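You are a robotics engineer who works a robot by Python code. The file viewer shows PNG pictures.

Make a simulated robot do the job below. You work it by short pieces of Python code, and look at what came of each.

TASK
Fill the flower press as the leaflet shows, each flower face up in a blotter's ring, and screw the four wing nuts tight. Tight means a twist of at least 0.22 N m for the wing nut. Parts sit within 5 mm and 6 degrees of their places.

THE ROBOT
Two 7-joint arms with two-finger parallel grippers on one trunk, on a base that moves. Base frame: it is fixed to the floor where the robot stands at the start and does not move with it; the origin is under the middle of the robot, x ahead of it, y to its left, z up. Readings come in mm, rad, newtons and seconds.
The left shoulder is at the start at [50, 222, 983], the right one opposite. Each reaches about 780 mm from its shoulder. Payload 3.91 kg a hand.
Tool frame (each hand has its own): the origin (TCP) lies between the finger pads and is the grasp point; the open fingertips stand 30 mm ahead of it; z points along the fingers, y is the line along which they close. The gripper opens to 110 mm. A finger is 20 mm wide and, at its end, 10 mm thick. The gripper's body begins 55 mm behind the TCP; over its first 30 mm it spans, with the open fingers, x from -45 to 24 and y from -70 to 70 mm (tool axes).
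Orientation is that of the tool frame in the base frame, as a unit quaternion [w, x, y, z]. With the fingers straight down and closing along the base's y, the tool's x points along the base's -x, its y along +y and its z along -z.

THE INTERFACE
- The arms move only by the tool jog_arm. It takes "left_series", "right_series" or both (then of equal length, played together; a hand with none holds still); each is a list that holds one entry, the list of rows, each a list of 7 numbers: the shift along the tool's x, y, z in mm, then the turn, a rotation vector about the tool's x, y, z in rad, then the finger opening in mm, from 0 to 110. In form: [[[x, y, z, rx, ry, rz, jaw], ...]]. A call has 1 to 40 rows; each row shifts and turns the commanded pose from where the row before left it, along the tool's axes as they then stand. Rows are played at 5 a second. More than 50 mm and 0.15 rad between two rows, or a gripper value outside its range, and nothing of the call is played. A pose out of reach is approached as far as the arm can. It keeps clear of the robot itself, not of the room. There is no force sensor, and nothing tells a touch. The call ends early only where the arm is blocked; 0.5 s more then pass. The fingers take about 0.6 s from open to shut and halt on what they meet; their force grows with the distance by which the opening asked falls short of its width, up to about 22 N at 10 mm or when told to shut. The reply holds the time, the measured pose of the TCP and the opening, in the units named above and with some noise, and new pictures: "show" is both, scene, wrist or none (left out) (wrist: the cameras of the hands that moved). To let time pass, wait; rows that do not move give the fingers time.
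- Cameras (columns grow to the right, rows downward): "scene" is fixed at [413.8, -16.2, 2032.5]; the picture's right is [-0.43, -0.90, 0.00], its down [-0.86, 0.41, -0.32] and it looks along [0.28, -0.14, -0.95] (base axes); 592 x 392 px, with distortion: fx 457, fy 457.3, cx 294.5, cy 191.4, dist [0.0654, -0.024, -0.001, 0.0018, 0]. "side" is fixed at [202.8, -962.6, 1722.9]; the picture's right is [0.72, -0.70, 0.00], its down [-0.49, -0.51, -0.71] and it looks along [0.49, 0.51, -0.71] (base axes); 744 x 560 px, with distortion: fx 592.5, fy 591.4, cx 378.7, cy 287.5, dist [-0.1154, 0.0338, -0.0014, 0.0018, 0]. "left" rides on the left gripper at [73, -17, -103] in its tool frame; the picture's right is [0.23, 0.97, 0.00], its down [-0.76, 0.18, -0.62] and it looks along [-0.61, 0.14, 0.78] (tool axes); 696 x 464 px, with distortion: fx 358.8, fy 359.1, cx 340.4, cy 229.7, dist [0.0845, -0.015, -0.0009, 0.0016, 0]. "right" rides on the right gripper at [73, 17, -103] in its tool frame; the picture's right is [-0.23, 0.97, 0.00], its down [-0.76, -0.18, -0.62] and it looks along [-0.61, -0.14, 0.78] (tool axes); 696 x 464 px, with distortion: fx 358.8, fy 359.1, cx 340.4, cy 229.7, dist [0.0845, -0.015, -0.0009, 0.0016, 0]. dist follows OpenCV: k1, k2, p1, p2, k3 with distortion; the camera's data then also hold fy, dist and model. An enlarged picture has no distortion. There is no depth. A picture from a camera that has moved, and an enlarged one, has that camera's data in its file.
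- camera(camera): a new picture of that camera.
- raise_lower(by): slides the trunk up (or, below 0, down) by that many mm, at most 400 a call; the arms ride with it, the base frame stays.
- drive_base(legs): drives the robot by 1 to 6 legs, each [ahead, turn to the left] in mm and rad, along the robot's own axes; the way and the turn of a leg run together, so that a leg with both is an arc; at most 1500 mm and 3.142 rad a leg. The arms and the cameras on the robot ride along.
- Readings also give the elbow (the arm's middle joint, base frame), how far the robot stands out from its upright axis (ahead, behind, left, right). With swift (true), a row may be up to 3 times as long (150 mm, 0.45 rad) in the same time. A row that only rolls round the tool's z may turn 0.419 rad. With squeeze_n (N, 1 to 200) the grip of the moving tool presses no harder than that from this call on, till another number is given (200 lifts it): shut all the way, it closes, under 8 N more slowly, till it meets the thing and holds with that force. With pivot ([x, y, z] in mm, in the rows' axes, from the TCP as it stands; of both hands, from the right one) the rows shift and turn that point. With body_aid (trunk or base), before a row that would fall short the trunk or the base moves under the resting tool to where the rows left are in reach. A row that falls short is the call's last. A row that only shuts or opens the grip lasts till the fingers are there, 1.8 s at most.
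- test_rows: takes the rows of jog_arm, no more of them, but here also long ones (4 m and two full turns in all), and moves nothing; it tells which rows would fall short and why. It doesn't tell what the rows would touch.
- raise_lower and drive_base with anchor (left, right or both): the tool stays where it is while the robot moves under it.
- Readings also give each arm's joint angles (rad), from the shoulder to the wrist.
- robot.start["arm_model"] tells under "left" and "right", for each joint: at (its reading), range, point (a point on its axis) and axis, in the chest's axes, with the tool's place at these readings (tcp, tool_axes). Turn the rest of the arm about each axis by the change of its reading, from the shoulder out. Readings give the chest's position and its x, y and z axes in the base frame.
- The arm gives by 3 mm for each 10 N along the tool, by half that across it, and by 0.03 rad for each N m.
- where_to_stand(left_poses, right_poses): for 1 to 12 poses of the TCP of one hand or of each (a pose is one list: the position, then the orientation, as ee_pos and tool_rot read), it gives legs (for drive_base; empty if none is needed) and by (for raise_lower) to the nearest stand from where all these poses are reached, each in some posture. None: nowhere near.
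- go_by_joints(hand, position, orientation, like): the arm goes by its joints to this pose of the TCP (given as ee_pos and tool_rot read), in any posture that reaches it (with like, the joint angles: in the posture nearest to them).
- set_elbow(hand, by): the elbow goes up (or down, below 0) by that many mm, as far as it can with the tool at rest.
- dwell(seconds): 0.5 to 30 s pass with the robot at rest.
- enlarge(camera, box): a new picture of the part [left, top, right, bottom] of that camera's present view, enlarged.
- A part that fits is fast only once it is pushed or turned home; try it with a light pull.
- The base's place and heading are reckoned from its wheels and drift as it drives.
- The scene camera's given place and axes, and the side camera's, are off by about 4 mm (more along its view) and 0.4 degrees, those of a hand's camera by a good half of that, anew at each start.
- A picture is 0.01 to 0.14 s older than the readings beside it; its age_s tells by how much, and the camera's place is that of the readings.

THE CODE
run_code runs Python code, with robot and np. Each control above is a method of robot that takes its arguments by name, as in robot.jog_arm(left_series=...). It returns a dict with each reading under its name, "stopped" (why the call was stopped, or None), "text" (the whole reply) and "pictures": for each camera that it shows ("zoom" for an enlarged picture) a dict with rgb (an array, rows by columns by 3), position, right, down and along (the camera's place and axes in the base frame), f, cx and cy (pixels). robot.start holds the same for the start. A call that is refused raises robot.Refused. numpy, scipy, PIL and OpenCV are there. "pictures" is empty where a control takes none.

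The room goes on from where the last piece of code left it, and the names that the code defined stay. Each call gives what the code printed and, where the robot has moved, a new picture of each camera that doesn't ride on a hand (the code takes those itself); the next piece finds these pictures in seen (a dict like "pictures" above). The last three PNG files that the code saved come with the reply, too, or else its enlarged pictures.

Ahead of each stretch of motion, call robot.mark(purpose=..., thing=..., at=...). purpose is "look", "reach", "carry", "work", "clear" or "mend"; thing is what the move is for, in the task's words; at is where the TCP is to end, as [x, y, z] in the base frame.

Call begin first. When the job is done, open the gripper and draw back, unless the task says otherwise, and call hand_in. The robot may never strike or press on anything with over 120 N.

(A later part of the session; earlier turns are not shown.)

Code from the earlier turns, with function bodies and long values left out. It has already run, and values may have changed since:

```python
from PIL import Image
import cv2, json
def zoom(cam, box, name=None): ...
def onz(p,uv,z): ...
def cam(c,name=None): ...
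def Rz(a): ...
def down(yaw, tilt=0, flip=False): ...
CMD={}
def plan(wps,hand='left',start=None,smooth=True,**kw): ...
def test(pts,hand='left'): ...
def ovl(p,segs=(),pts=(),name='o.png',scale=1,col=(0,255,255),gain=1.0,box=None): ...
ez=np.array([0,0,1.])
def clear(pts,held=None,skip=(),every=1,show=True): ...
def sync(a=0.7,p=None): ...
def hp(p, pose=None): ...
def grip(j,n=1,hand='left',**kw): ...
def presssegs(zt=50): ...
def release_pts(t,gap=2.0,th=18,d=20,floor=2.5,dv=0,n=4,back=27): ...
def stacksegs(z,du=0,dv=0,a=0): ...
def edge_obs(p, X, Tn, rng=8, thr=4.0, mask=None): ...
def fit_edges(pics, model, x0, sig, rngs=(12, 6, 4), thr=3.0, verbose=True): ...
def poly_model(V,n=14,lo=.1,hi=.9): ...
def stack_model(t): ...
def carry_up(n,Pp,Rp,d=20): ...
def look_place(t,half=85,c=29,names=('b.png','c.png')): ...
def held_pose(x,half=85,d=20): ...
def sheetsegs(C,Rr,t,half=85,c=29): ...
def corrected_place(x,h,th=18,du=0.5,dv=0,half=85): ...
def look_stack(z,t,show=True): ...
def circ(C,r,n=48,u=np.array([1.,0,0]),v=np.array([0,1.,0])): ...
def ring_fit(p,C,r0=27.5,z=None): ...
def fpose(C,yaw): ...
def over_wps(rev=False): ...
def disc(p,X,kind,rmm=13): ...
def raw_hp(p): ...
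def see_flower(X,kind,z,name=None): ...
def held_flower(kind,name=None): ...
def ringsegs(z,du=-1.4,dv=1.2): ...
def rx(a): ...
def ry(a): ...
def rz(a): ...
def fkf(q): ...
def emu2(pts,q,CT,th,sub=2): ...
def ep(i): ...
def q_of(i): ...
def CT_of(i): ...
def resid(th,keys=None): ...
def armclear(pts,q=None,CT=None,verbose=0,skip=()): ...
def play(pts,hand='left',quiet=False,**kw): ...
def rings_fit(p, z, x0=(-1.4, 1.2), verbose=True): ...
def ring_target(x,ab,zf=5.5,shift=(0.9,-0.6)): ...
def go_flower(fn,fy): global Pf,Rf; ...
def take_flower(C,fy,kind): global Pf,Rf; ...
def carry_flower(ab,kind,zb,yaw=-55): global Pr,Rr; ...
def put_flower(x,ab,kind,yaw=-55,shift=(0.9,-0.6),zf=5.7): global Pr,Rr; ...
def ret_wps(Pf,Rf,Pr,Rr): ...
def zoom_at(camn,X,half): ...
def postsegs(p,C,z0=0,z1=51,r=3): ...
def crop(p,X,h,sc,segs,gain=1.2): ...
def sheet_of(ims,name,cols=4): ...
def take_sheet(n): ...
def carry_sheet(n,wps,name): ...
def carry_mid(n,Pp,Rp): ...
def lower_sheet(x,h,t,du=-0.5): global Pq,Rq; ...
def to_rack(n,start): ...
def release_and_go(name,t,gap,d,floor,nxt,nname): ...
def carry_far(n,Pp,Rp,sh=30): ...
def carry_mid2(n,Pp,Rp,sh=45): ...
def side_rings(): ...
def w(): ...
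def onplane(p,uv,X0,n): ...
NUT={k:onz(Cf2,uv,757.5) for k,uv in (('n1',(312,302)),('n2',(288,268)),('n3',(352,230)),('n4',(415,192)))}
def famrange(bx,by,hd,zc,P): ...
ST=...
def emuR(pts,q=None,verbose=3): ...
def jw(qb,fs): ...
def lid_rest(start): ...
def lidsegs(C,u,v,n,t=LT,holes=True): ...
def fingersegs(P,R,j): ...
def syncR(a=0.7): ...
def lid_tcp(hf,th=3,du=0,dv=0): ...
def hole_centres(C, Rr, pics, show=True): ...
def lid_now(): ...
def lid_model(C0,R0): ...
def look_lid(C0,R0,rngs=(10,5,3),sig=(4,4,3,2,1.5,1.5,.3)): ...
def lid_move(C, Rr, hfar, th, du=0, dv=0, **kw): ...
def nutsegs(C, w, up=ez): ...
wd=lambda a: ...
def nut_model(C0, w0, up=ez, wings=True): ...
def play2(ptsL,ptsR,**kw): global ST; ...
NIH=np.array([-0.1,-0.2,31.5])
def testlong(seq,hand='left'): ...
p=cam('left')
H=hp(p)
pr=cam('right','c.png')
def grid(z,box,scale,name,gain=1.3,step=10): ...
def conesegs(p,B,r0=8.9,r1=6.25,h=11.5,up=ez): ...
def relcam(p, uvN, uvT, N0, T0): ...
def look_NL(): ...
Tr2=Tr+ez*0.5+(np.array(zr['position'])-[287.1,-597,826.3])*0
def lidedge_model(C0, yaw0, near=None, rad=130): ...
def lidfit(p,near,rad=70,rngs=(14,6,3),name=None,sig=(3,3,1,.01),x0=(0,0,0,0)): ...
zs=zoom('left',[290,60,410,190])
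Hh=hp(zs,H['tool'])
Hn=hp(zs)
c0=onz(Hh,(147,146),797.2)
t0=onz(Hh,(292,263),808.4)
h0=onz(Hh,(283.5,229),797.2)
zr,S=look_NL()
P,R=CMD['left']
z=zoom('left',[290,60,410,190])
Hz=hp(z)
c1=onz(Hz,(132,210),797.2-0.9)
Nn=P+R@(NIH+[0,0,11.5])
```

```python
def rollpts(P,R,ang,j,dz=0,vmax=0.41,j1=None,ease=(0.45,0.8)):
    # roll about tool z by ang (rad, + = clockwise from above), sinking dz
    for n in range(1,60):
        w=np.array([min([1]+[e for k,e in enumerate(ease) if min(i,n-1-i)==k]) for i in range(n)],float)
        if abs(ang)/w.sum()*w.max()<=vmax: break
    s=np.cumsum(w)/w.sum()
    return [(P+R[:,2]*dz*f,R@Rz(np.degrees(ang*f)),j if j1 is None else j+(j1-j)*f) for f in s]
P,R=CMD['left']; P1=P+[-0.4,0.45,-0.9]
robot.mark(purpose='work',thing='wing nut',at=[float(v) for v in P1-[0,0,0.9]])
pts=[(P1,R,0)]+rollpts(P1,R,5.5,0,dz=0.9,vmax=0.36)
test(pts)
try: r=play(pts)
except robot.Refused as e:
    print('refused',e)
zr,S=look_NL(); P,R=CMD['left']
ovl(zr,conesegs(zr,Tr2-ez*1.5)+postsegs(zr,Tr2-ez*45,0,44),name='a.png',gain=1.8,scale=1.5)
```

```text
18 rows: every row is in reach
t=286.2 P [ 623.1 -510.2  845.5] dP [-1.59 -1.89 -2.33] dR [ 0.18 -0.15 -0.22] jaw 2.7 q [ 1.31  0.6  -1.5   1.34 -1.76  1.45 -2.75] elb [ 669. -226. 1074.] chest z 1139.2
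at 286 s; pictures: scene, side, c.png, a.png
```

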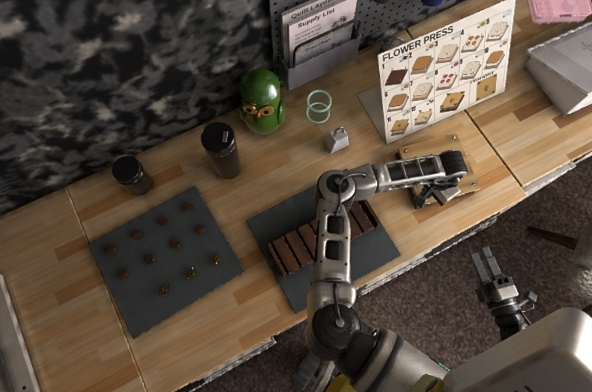

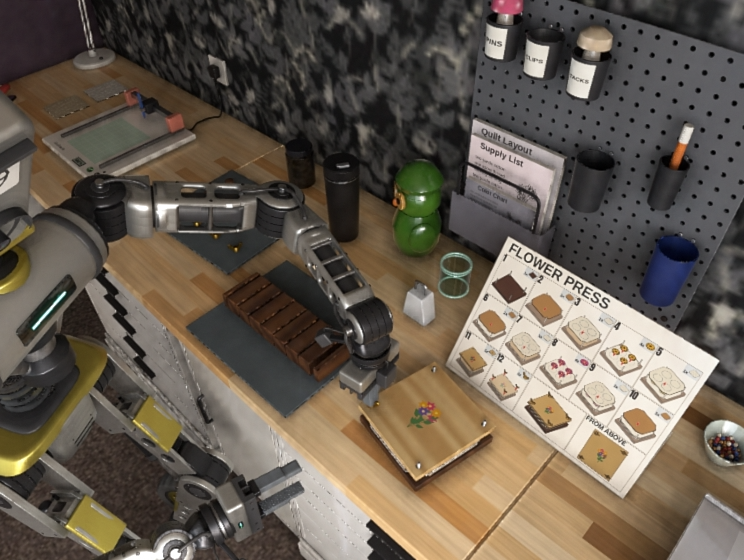

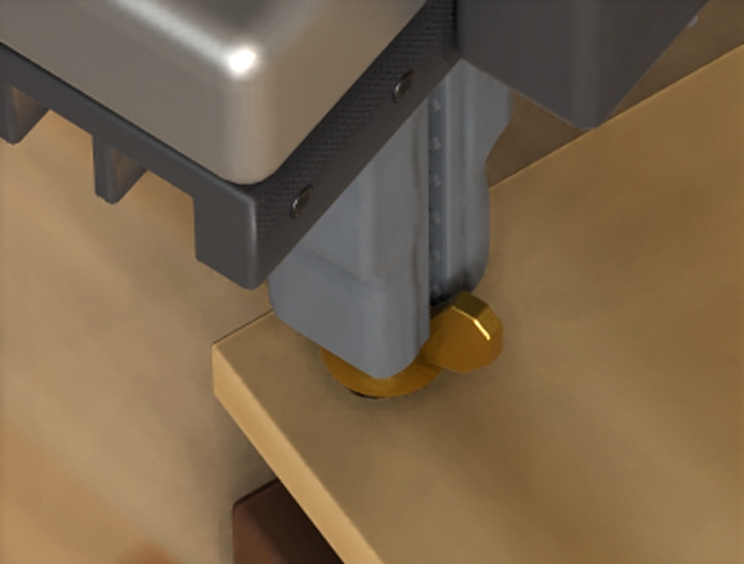

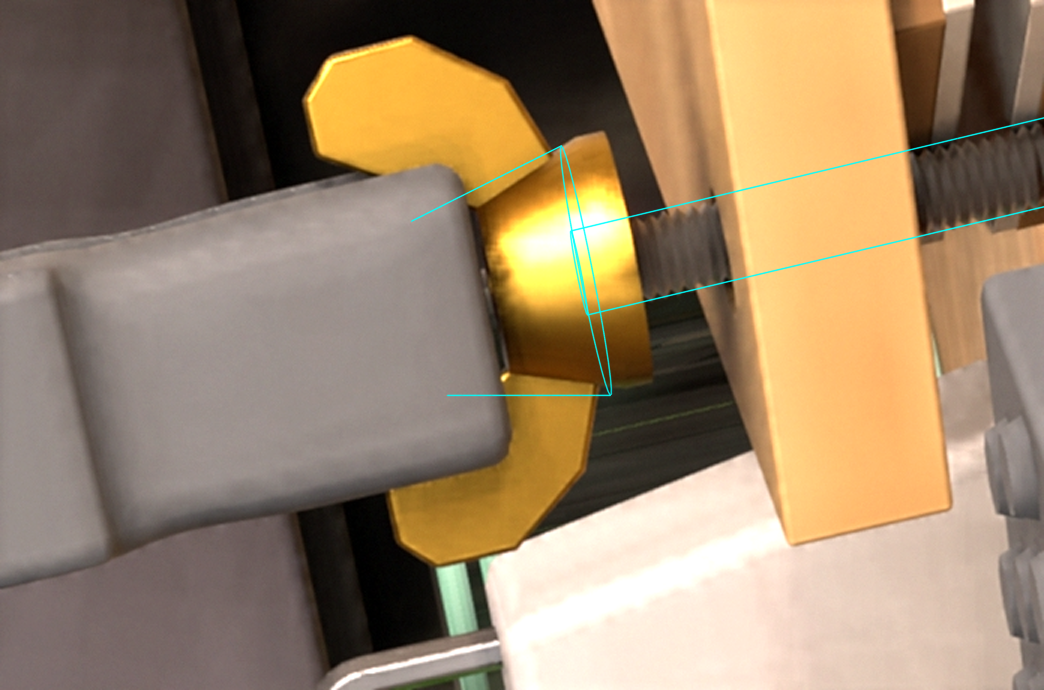

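```python
P,R=CMD['left']; print(np.degrees(np.arctan2(R[1,0],R[0,0])))
pts=[(P,R,44)]+rollpts(P,R,-np.radians(325),44)
test(pts); r=play(pts)
zr,S=look_NL(); P,R=CMD['left']
ovl(zr,conesegs(zr,Tr2-ez*4.7)+postsegs(zr,Tr2-ez*45,0,44),name='a.png',gain=1.8,scale=1.5)
z=zoom('left',[270,100,410,220]); Hz=hp(z); ovl(Hz,fingersegs(P,R,44),name='b.png',gain=1.3)
```

```text
99.87321267804724
17 rows: every row is in reach
t=290.4 P [ 623.4 -509.3  846.7] dP [-1.29 -0.99 -1.13] dR [-0.19 -0.12 -0.35] jaw 44.3 q [ 1.05  0.54 -1.06  1.35 -2.06  1.67  2.84] elb [ 647. -224. 1013.] chest z 1139.2
at 290 s; pictures: scene, side, c.png, a.png, b.png
```

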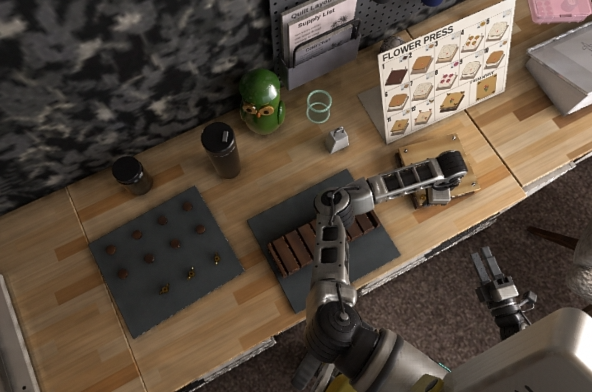

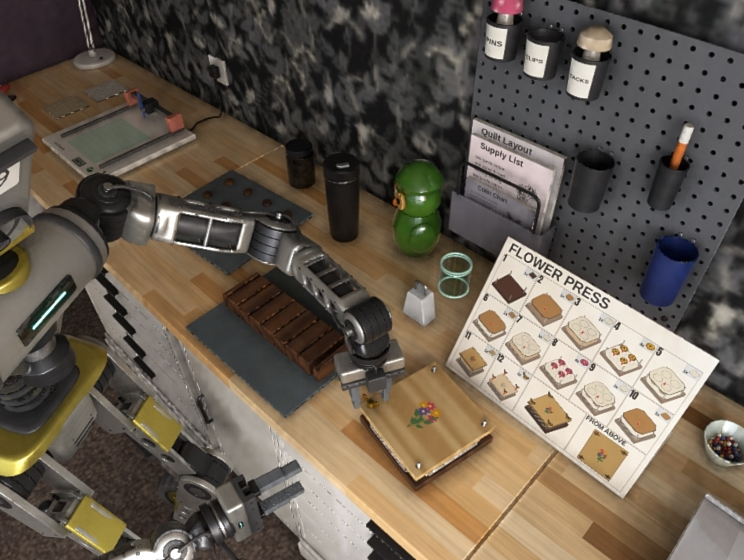

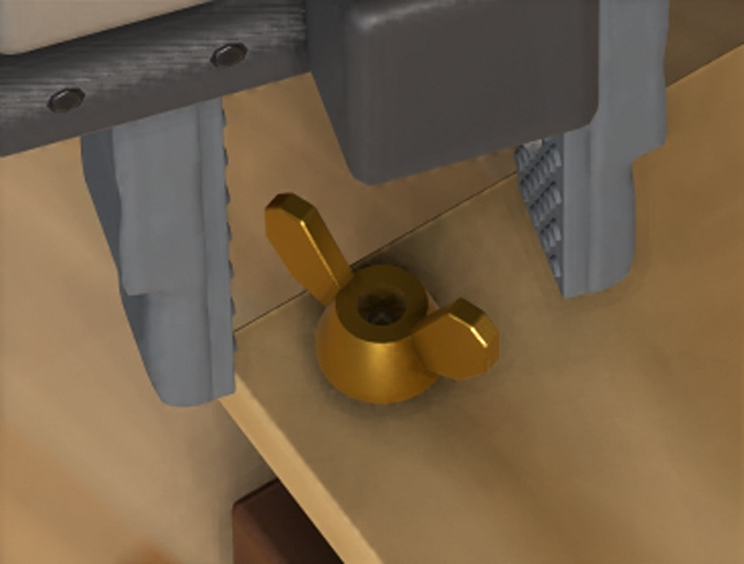

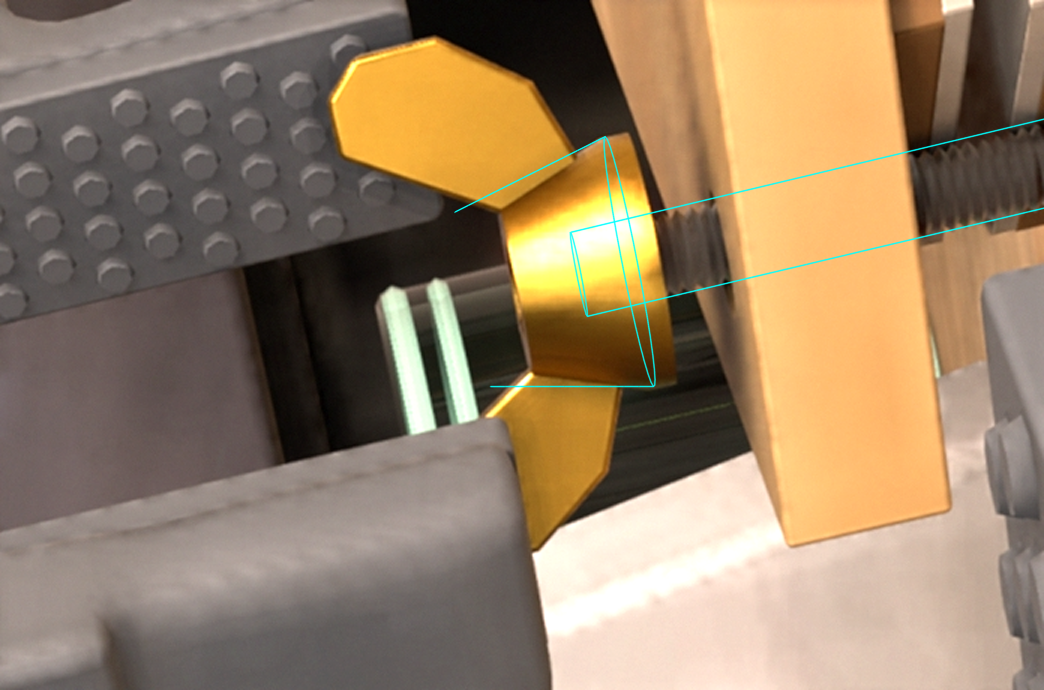

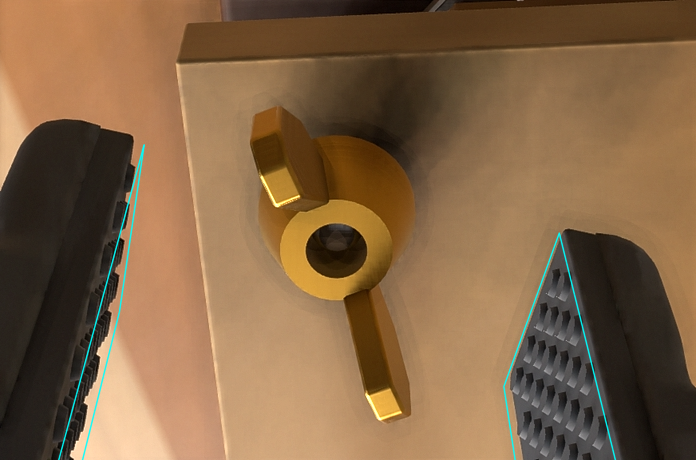

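```python
def nutfit(Hz,C0,wdir,rngs=(16,6,4),sz=.01):
    x=fit_edges([Hz],nut_model(C0,wd(wdir)),[0,0,0,0],(3,3,sz,1),rngs=rngs); return C0+x[:3]
C0_=onz(Hz,(336,250),P[2]-34.4); C=nutfit(Hz,C0_,100); Ct=R.T@(C-P); print(C,Ct)
P1=P+R@[Ct[0]+0.1,Ct[1]+0.2,2.4]
pts=[(P1,R,24),(P1,R,0)]+rollpts(P1,R,np.radians(325),0,dz=1.8)
test(pts); r=play(pts)
zr,S=look_NL(); P,R=CMD['left']
ovl(zr,conesegs(zr,Tr2-ez*6.4)+postsegs(zr,Tr2-ez*45,0,44),name='a.png',gain=1.8,scale=1.5)
```

```text
fit [-0.02 -0.09 -0.    0.  ] n [54] med 0.51
[ 624.86 -508.1   813.43] [ 0.26  0.07 34.4 ]
18 rows: every row is in reach
t=294.6 P [ 623.2 -508.9  846.4] dP [-1.88 -0.81  2.77] dR [-0.16 -0.01 -0.22] jaw 2.4 q [ 1.31  0.6  -1.51  1.34 -1.76  1.44 -2.75] elb [ 670. -229. 1077.] chest z 1141.1
at 295 s; pictures: scene, side, c.png, a.png
```

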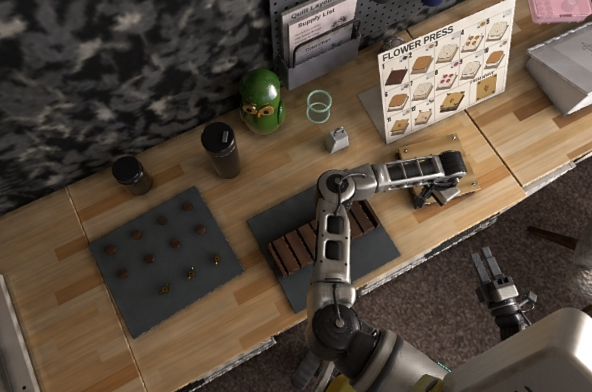

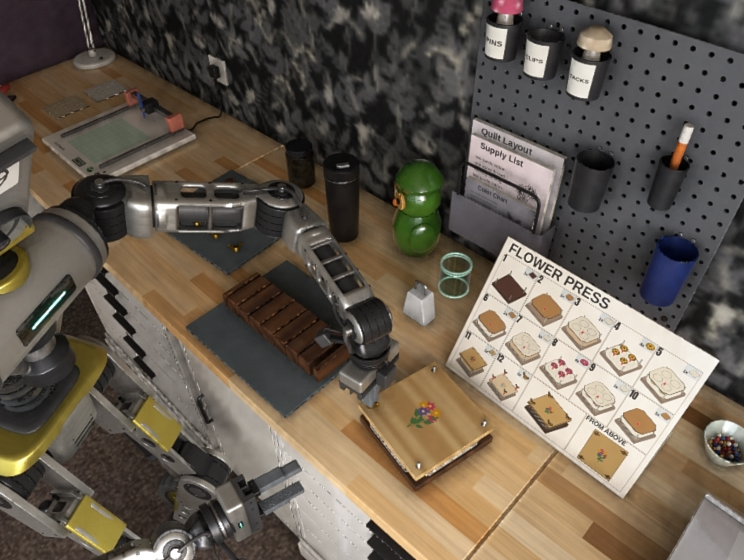

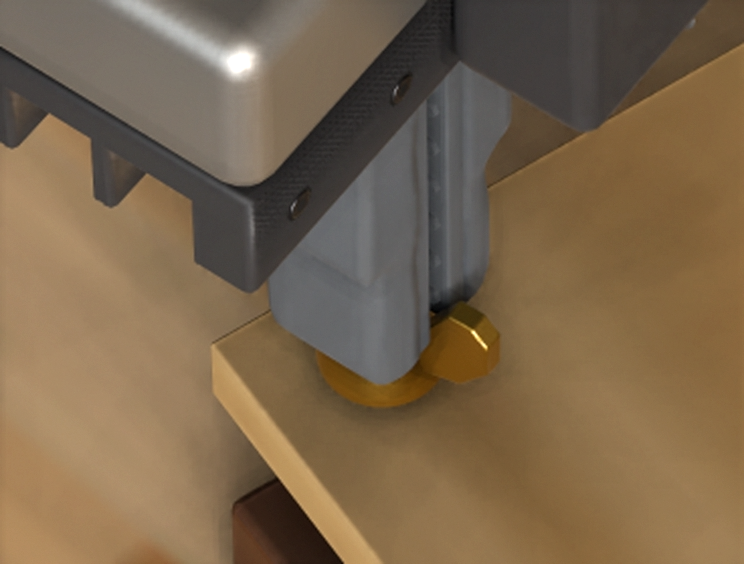

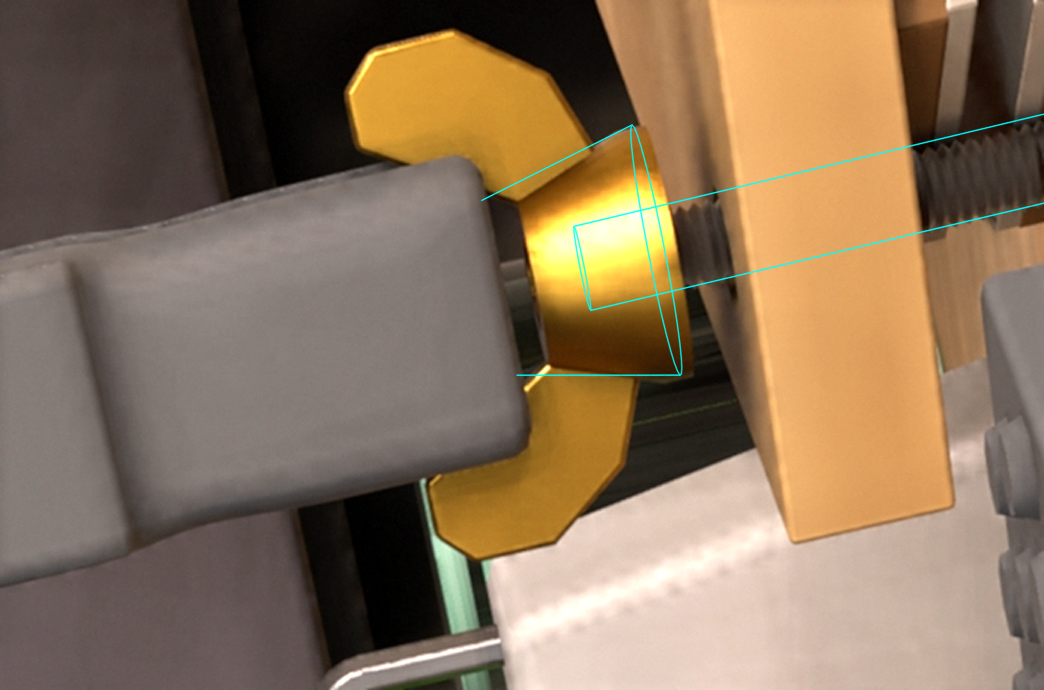

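```python
def cycle(back=325,fwd=325,dz0=0.0,dz=1.0,shift=(0,0),jo=44):
    P,R=CMD['left']
    a=rollpts(P,R,-np.radians(back),jo,dz=dz0); n=len(a)
    a=[(p+np.array([*shift,0])*(i+1)/n,r,j) for i,(p,r,j) in enumerate(a)]
    P1,R1,_=a[-1]
    return [(P,R,jo)]+a+[(P1,R1,0)]+(rollpts(P1,R1,np.radians(fwd),0,dz=dz) if fwd else [])
pts=cycle(dz0=-0.3); print(len(pts)); r=play(pts)
zr,S=look_NL(); ovl(zr,conesegs(zr,Tr2-ez*8.4),name='b.png',gain=1.8,scale=1.5)
pts=cycle(dz0=0); r=play(pts)
zr,S=look_NL(); ovl(zr,conesegs(zr,Tr2-ez*9.4),name='a.png',gain=1.8,scale=1.5)
```

```text
34
t=302.8 P [ 623.9 -508.4  843. ] dP [-1.18 -0.31  0.07] dR [-0.09  0.07 -0.22] jaw 2.4 q [ 1.31  0.6  -1.51  1.34 -1.76  1.43 -2.75] elb [ 667. -227. 1074.] chest z 1141.1
t=311.1 P [ 624.3 -509.   841.4] dP [-0.78 -0.91 -0.53] dR [-0.4  -0.12 -0.47] jaw 2.4 q [ 1.31  0.6  -1.52  1.34 -1.76  1.42 -2.75] elb [ 667. -227. 1074.] chest z 1141.1
at 311 s; pictures: scene, side, b.png, c.png, a.png
```

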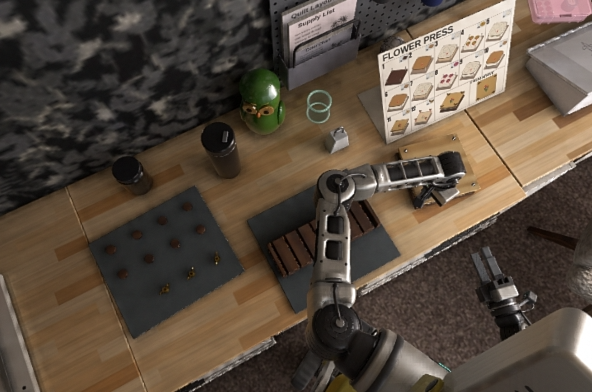

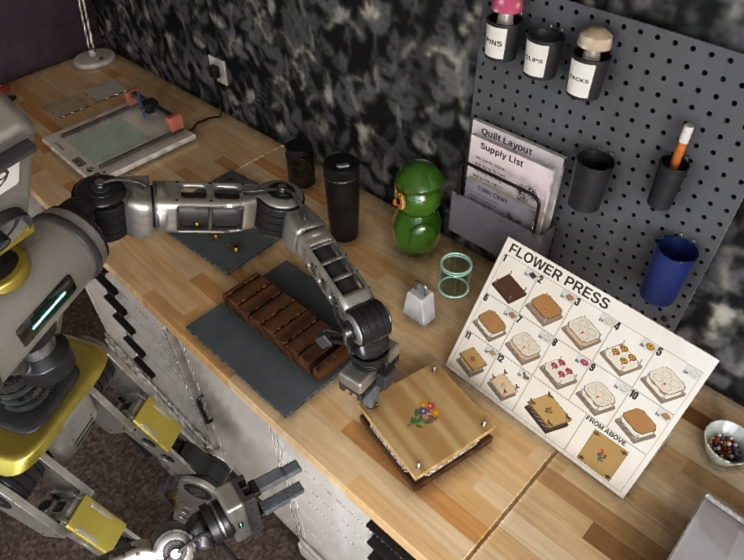

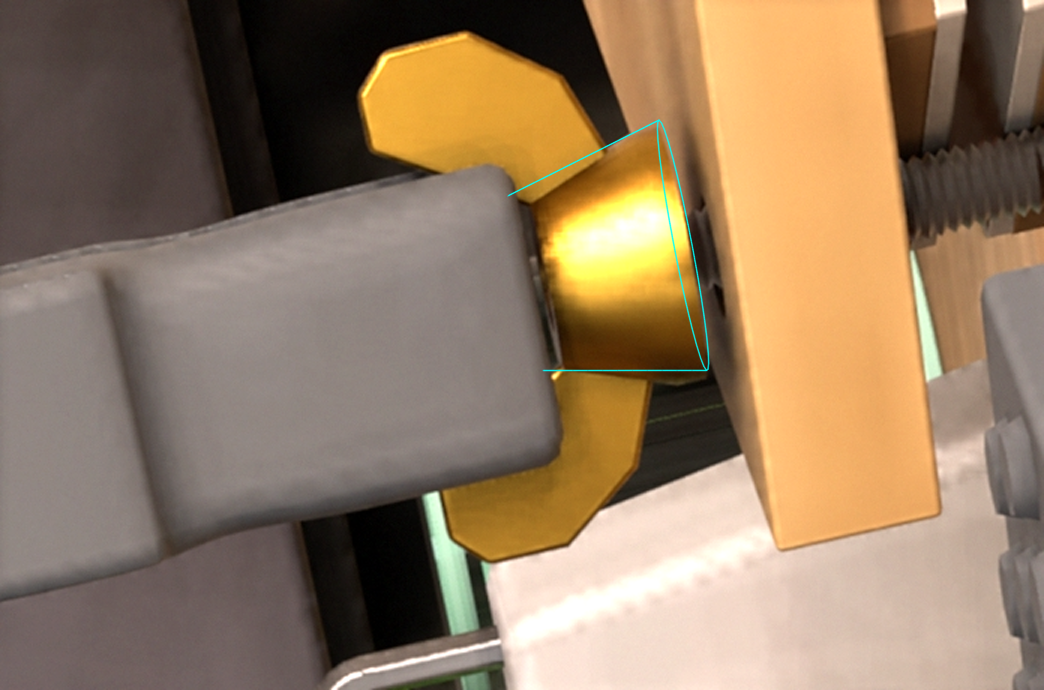

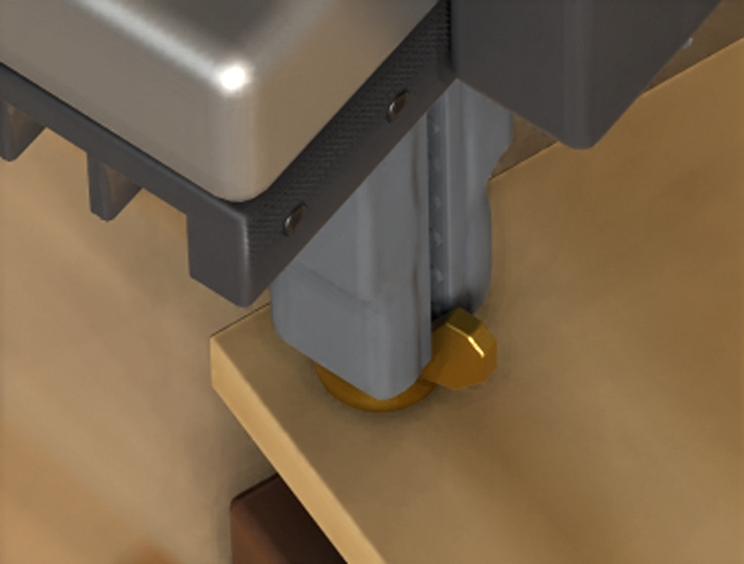

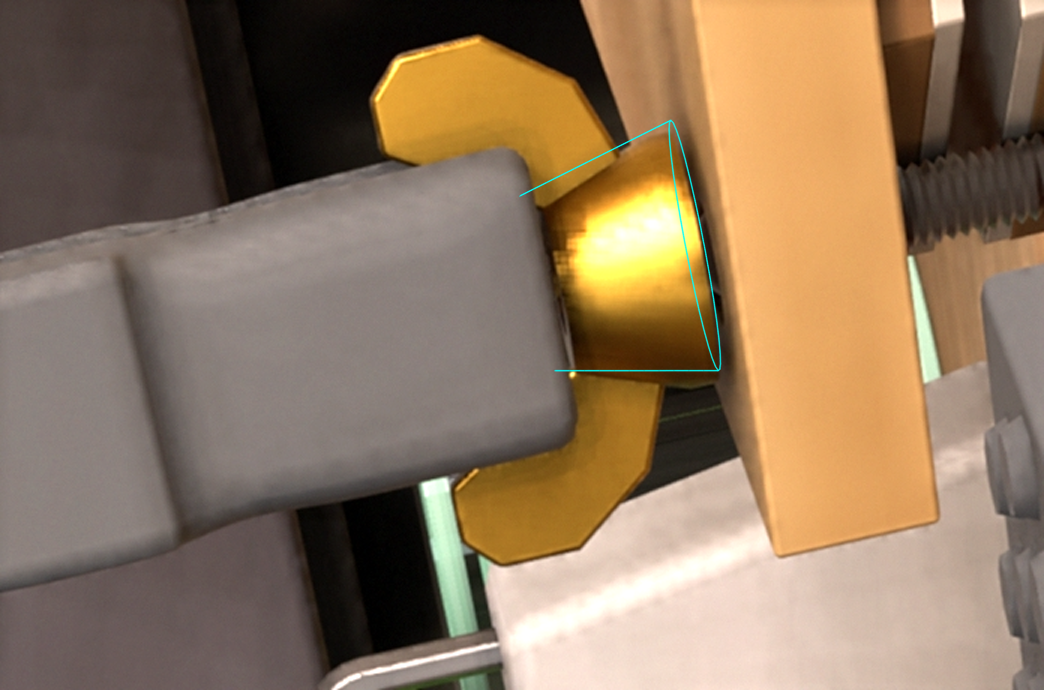

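```python
Pc_=Hz['position']; 
for k in range(2):
    x=fit_edges([Hz],nut_model(C,wd(100)),[0,0,0,0],(5,5,8,1),rngs=(4,3,3)); print(x)
P,R=CMD['left']
def yawpath(wps,yaws,jaws=None):
    # split so that no leg turns over 120 deg
    return [(np.array(w,float),down(y,0,True),None if jaws is None else jaws[i]) for i,(w,y) in enumerate(zip(wps,yaws))]
y0=np.degrees(np.arctan2(R[1,0],R[0,0]))-360; print(y0)
Ph=np.array([*NUT['n2'][:2],812.])+[-0.4,0.6,0]
wps=yawpath([P+[0,0,22],[640,-450,885],[680,-150,890],[700,150,868],Ph+[0,-8,20],Ph],[y0,y0+25,y0+105,-61.3-14,-61.3-2,-61.3],[26,26,24,24,24,24])
pts=[(P,R,26)]+plan(wps,start=(P,R,26),v=46,w=0.145,acc=14); r=test(pts); clear(pts)
for a in pts[::3]: print(a[0].round(),np.degrees(np.arctan2(a[1][1,0],a[1][0,0])).round())
testlong(pts+[(Ph-[0,0,24],pts[-1][1],20)])
```

```text
fit [-0.03 -0.13 -0.25  0.  ] n [53] med 0.52
[-0.03 -0.13 -0.25  0.  ]
fit [-0.03 -0.13 -0.25  0.  ] n [53] med 0.52
[-0.03 -0.13 -0.25  0.  ]
-260.12678732195275
29 rows: every row is in reach
{('hand', 'table'): (42.3, 29)}
[ 625. -508.  842.] 100.0
[ 630. -492.  878.] 111.0
[ 646. -418.  886.] 135.0
[ 660. -329.  889.] 160.0
[ 672. -230.  890.] -175.0
[ 681. -134.  890.] -151.0
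[689. -47. 887.] -126.0
[694.  42. 881.] -102.0
[700. 143. 869.] -77.0
[703. 242. 825.] -62.0
every row is in reach
at 311 s; pictures: scene, side
```

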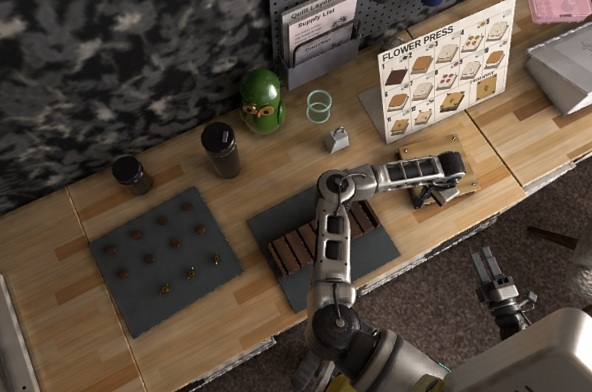

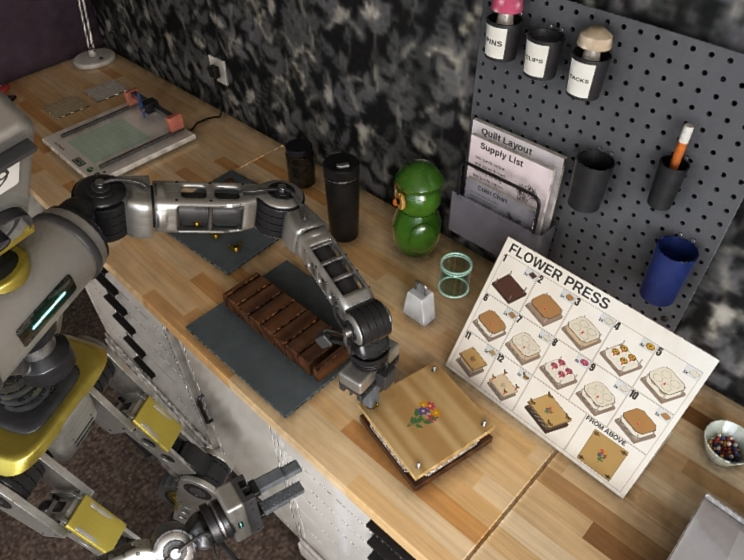

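```python
robot.mark(purpose='reach',thing='wing nut',at=[float(Ph[0]),float(Ph[1]),789.0])
r=play(pts)
p=cam('left'); sync(0.7,p); P,R=CMD['left']
zr=zoom('right',[335,110,415,164]); ovl(zr,conesegs(zr,Tr2-ez*10.6),name='b.png',gain=1.8,scale=1.5)
z=zoom('left',[270,80,410,200]); Hz=hp(z)
ovl(Hz,nutsegs(NUT['n2'],wd(118.7))+fingersegs(P,R,24),name='a.png',gain=1.6)
```

```text
t=317.5 P [704.2 244.  808.8] dP [ 1.22 -2.56 -3.2 ] dR [-0.27 -0.24 -0.55] jaw 23.6 q [ 1.21  2.37 -2.21  1.45 -1.05  0.76 -1.27] elb [ 502.  188. 1197.] chest z 1139.1
sync [ 1.63 -1.53 -2.85] [-0.21 -0.34 -0.52]
at 318 s; pictures: scene, side, b.png, a.png
```

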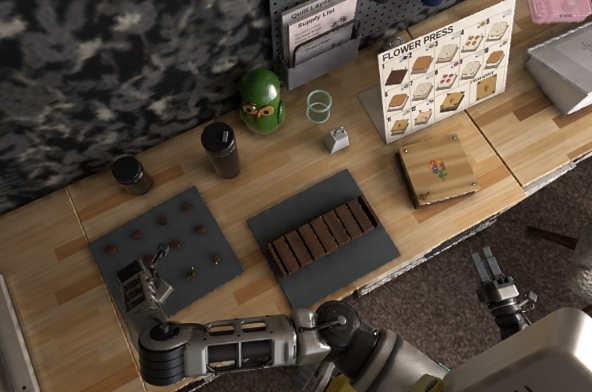

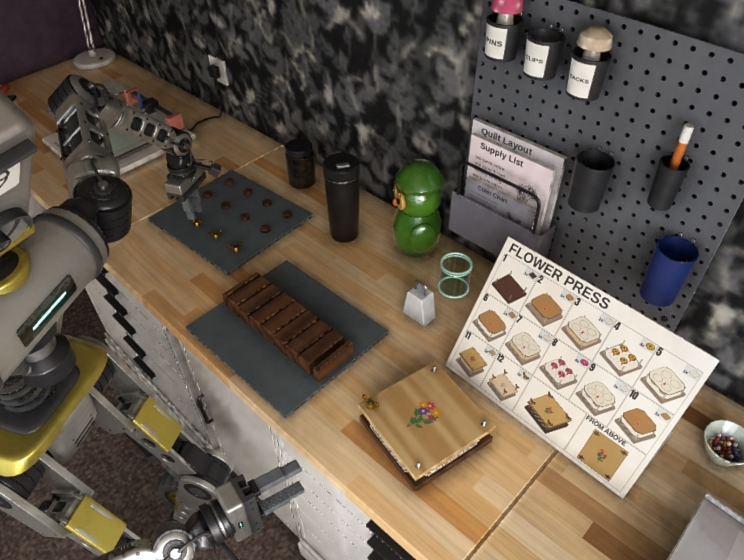

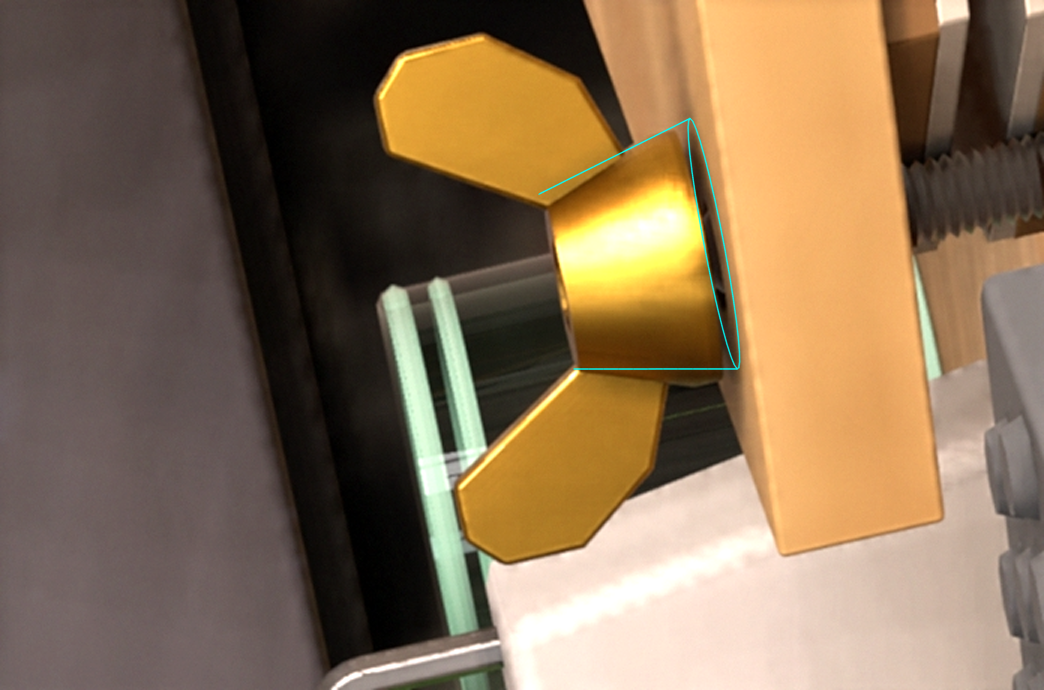

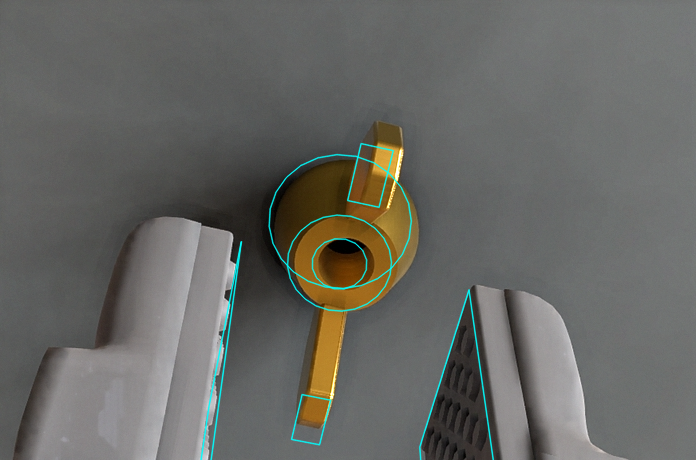

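```python
pr2=cam('right')
A=pr['rgb'][0:200,340:520]; B=pr2['rgb'][0:200,340:520]
im=np.hstack([cv2.resize(a,None,fx=3,fy=3,interpolation=cv2.INTER_CUBIC) for a in(A,B)]); Image.fromarray(im).save('a.png')
z2=zoom('right',[340,0,520,170]); Image.fromarray(np.clip(z2['rgb']*1.5,0,255).astype(np.uint8)).save('b.png')
def flow(A,B,box):
    a=cv2.cvtColor(A,cv2.COLOR_RGB2GRAY).astype(np.float32)[box[1]:box[3],box[0]:box[2]]; b=cv2.cvtColor(B,cv2.COLOR_RGB2GRAY).astype(np.float32)[box[1]:box[3],box[0]:box[2]]
    W=np.eye(2,3,dtype=np.float32); cc,W=cv2.findTransformECC(a,b,W,cv2.MOTION_TRANSLATION,(3,100,1e-6),None,3); return W[:,2],round(cc,3)
for nm,b in (('lid',(360,10,395,100)),('sheets',(400,10,428,100)),('base',(432,10,470,110)),('counter edge',(570,20,640,200)),('leaflet',(250,10,340,80))): print(nm,flow(pr['rgb'],pr2['rgb'],b))
C0_=onz(Hz,(345,264),757.5); x=fit_edges([Hz],nut_model(C0_,wd(118.7)),[0,0,0,0],(5,5,8,1),rngs=(6,4,3)); C=C0_+x[:3]; print(C,R.T@(C-P))
Cf=nutfit(Hz,C0_,118.7,rngs=(6,4,3)); print(Cf,R.T@(Cf-P))
ovl(Hz,nutsegs(Cf,wd(118.7)),name='c.png',gain=1.6,box=(230,100,460,450),scale=2)
```

```text
lid (array([-0.24, -0.02], dtype=float32), 0.977)
sheets (array([0.05, 1.71], dtype=float32), 0.986)
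base (array([0.28, 0.14], dtype=float32), 0.949)
counter edge (array([0.06, 4.84], dtype=float32), 0.998)
leaflet (array([ 0.15, -0.29], dtype=float32), 0.989)
fit [-0.1  -0.04 -0.06  0.  ] n [53] med 0.48
[702.72 245.47 757.44] [-0.87  1.37 52.56]
fit [-0.08 -0.06 -0.    0.  ] n [53] med 0.49
[702.74 245.45 757.5 ] [-0.84  1.36 52.5 ]
at 318 s; pictures: a.png, b.png, c.png
```

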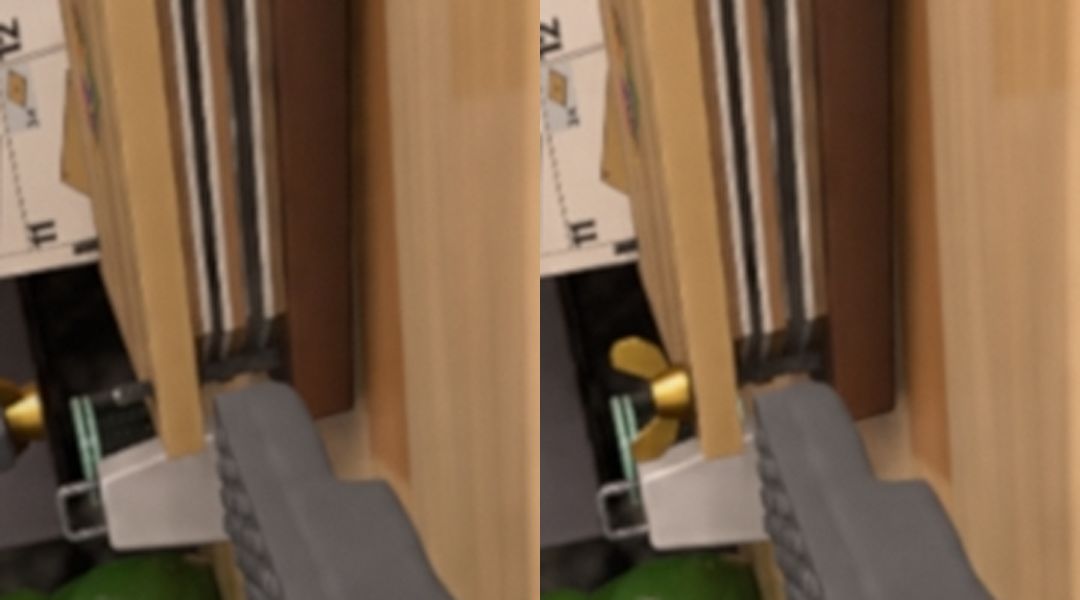

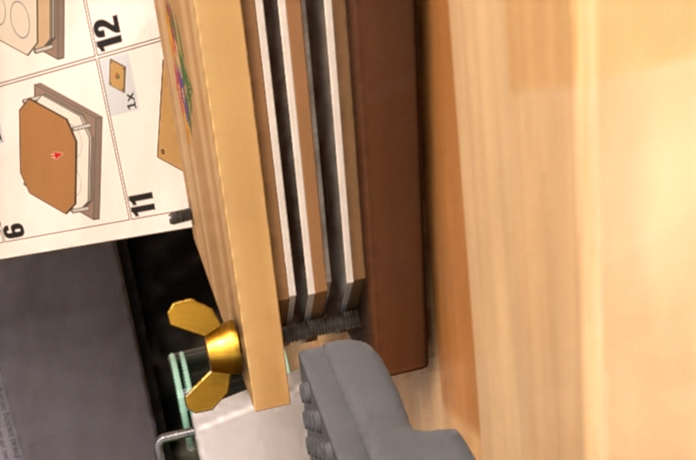

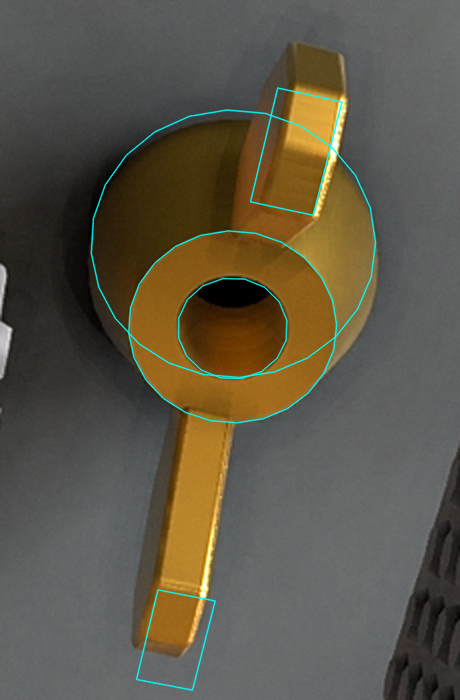

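```python
def descend_nut(C,yaw,zt=31.8,j=16):
    Rn=down(yaw,0,True); Pg=C-Rn@[0.3,-0.1,zt]
    r=play(plan([(Pg,Rn,j)],v=12,acc=6)); P,R=CMD['left']
    z=zoom('left',[270,110,410,230]); Hz=hp(z)
    x=fit_edges([Hz],nut_model(C,wd(yaw)),[0,0,0,0],(5,5,3,1),rngs=(14,6,4)); C2=C+x[:3]; Ct=R.T@(C2-P); print(C2,Ct)
    ovl(Hz,nutsegs(C2,wd(yaw))+fingersegs(P,R,j),name='a.png',gain=1.6); return Ct
Ct=descend_nut(Cf,-62.5)
```

```text
t=318.6 P [702.9 245.4 787.4] dP [ 0.39 -0.27 -1.9 ] dR [ 0.   -0.    0.08] jaw 15.7 q [ 1.26  2.34 -2.28  1.42 -1.06  0.73 -1.28] elb [ 511.  191. 1185.] chest z 1139.1
fit [-0.47  0.1   0.89 -0.  ] n [48] med 0.51
[702.27 245.55 758.39] [-0.01  0.27 30.91]
at 319 s; pictures: scene, side, a.png
```

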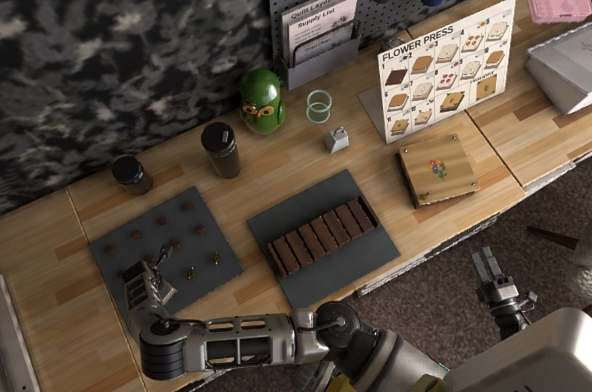

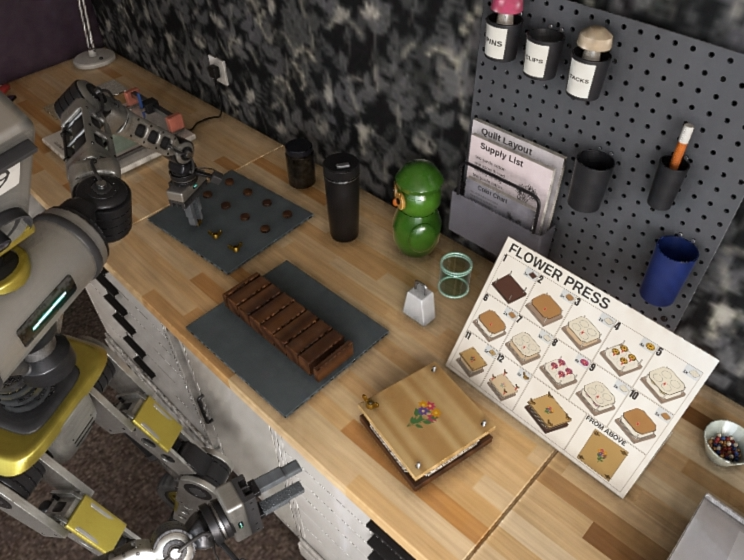

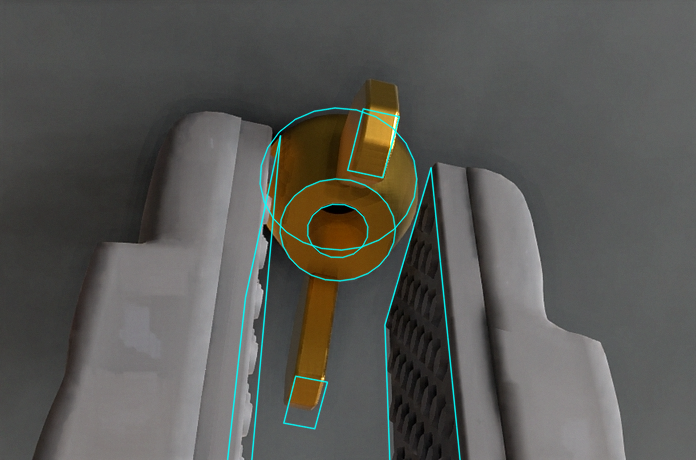

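```python
P,R=CMD['left']; P1=P+[0,0,1.2]+R[:,1]*0.3
r=play([(P1,R,15),(P1,R,0)])
z=zoom('left',[270,110,410,230]); Hz=hp(z); P,R=CMD['left']
Image.fromarray(np.clip(z['rgb']*1.6,0,255).astype(np.uint8)).save('b.png')
S=zoom_at('side',Cf+ez*8,25); Image.fromarray(np.clip(S['rgb']*1.6,0,255).astype(np.uint8)).save('c.png')
```

```text
t=319.2 P [702.9 244.9 788.2] dP [ 0.65 -0.63 -2.3 ] dR [0.06 0.1  0.08] jaw 2.3 q [ 1.26  2.34 -2.28  1.42 -1.06  0.73 -1.28] elb [ 509.  189. 1184.] chest z 1139.1
at 319 s; pictures: scene, side, b.png, c.png
```

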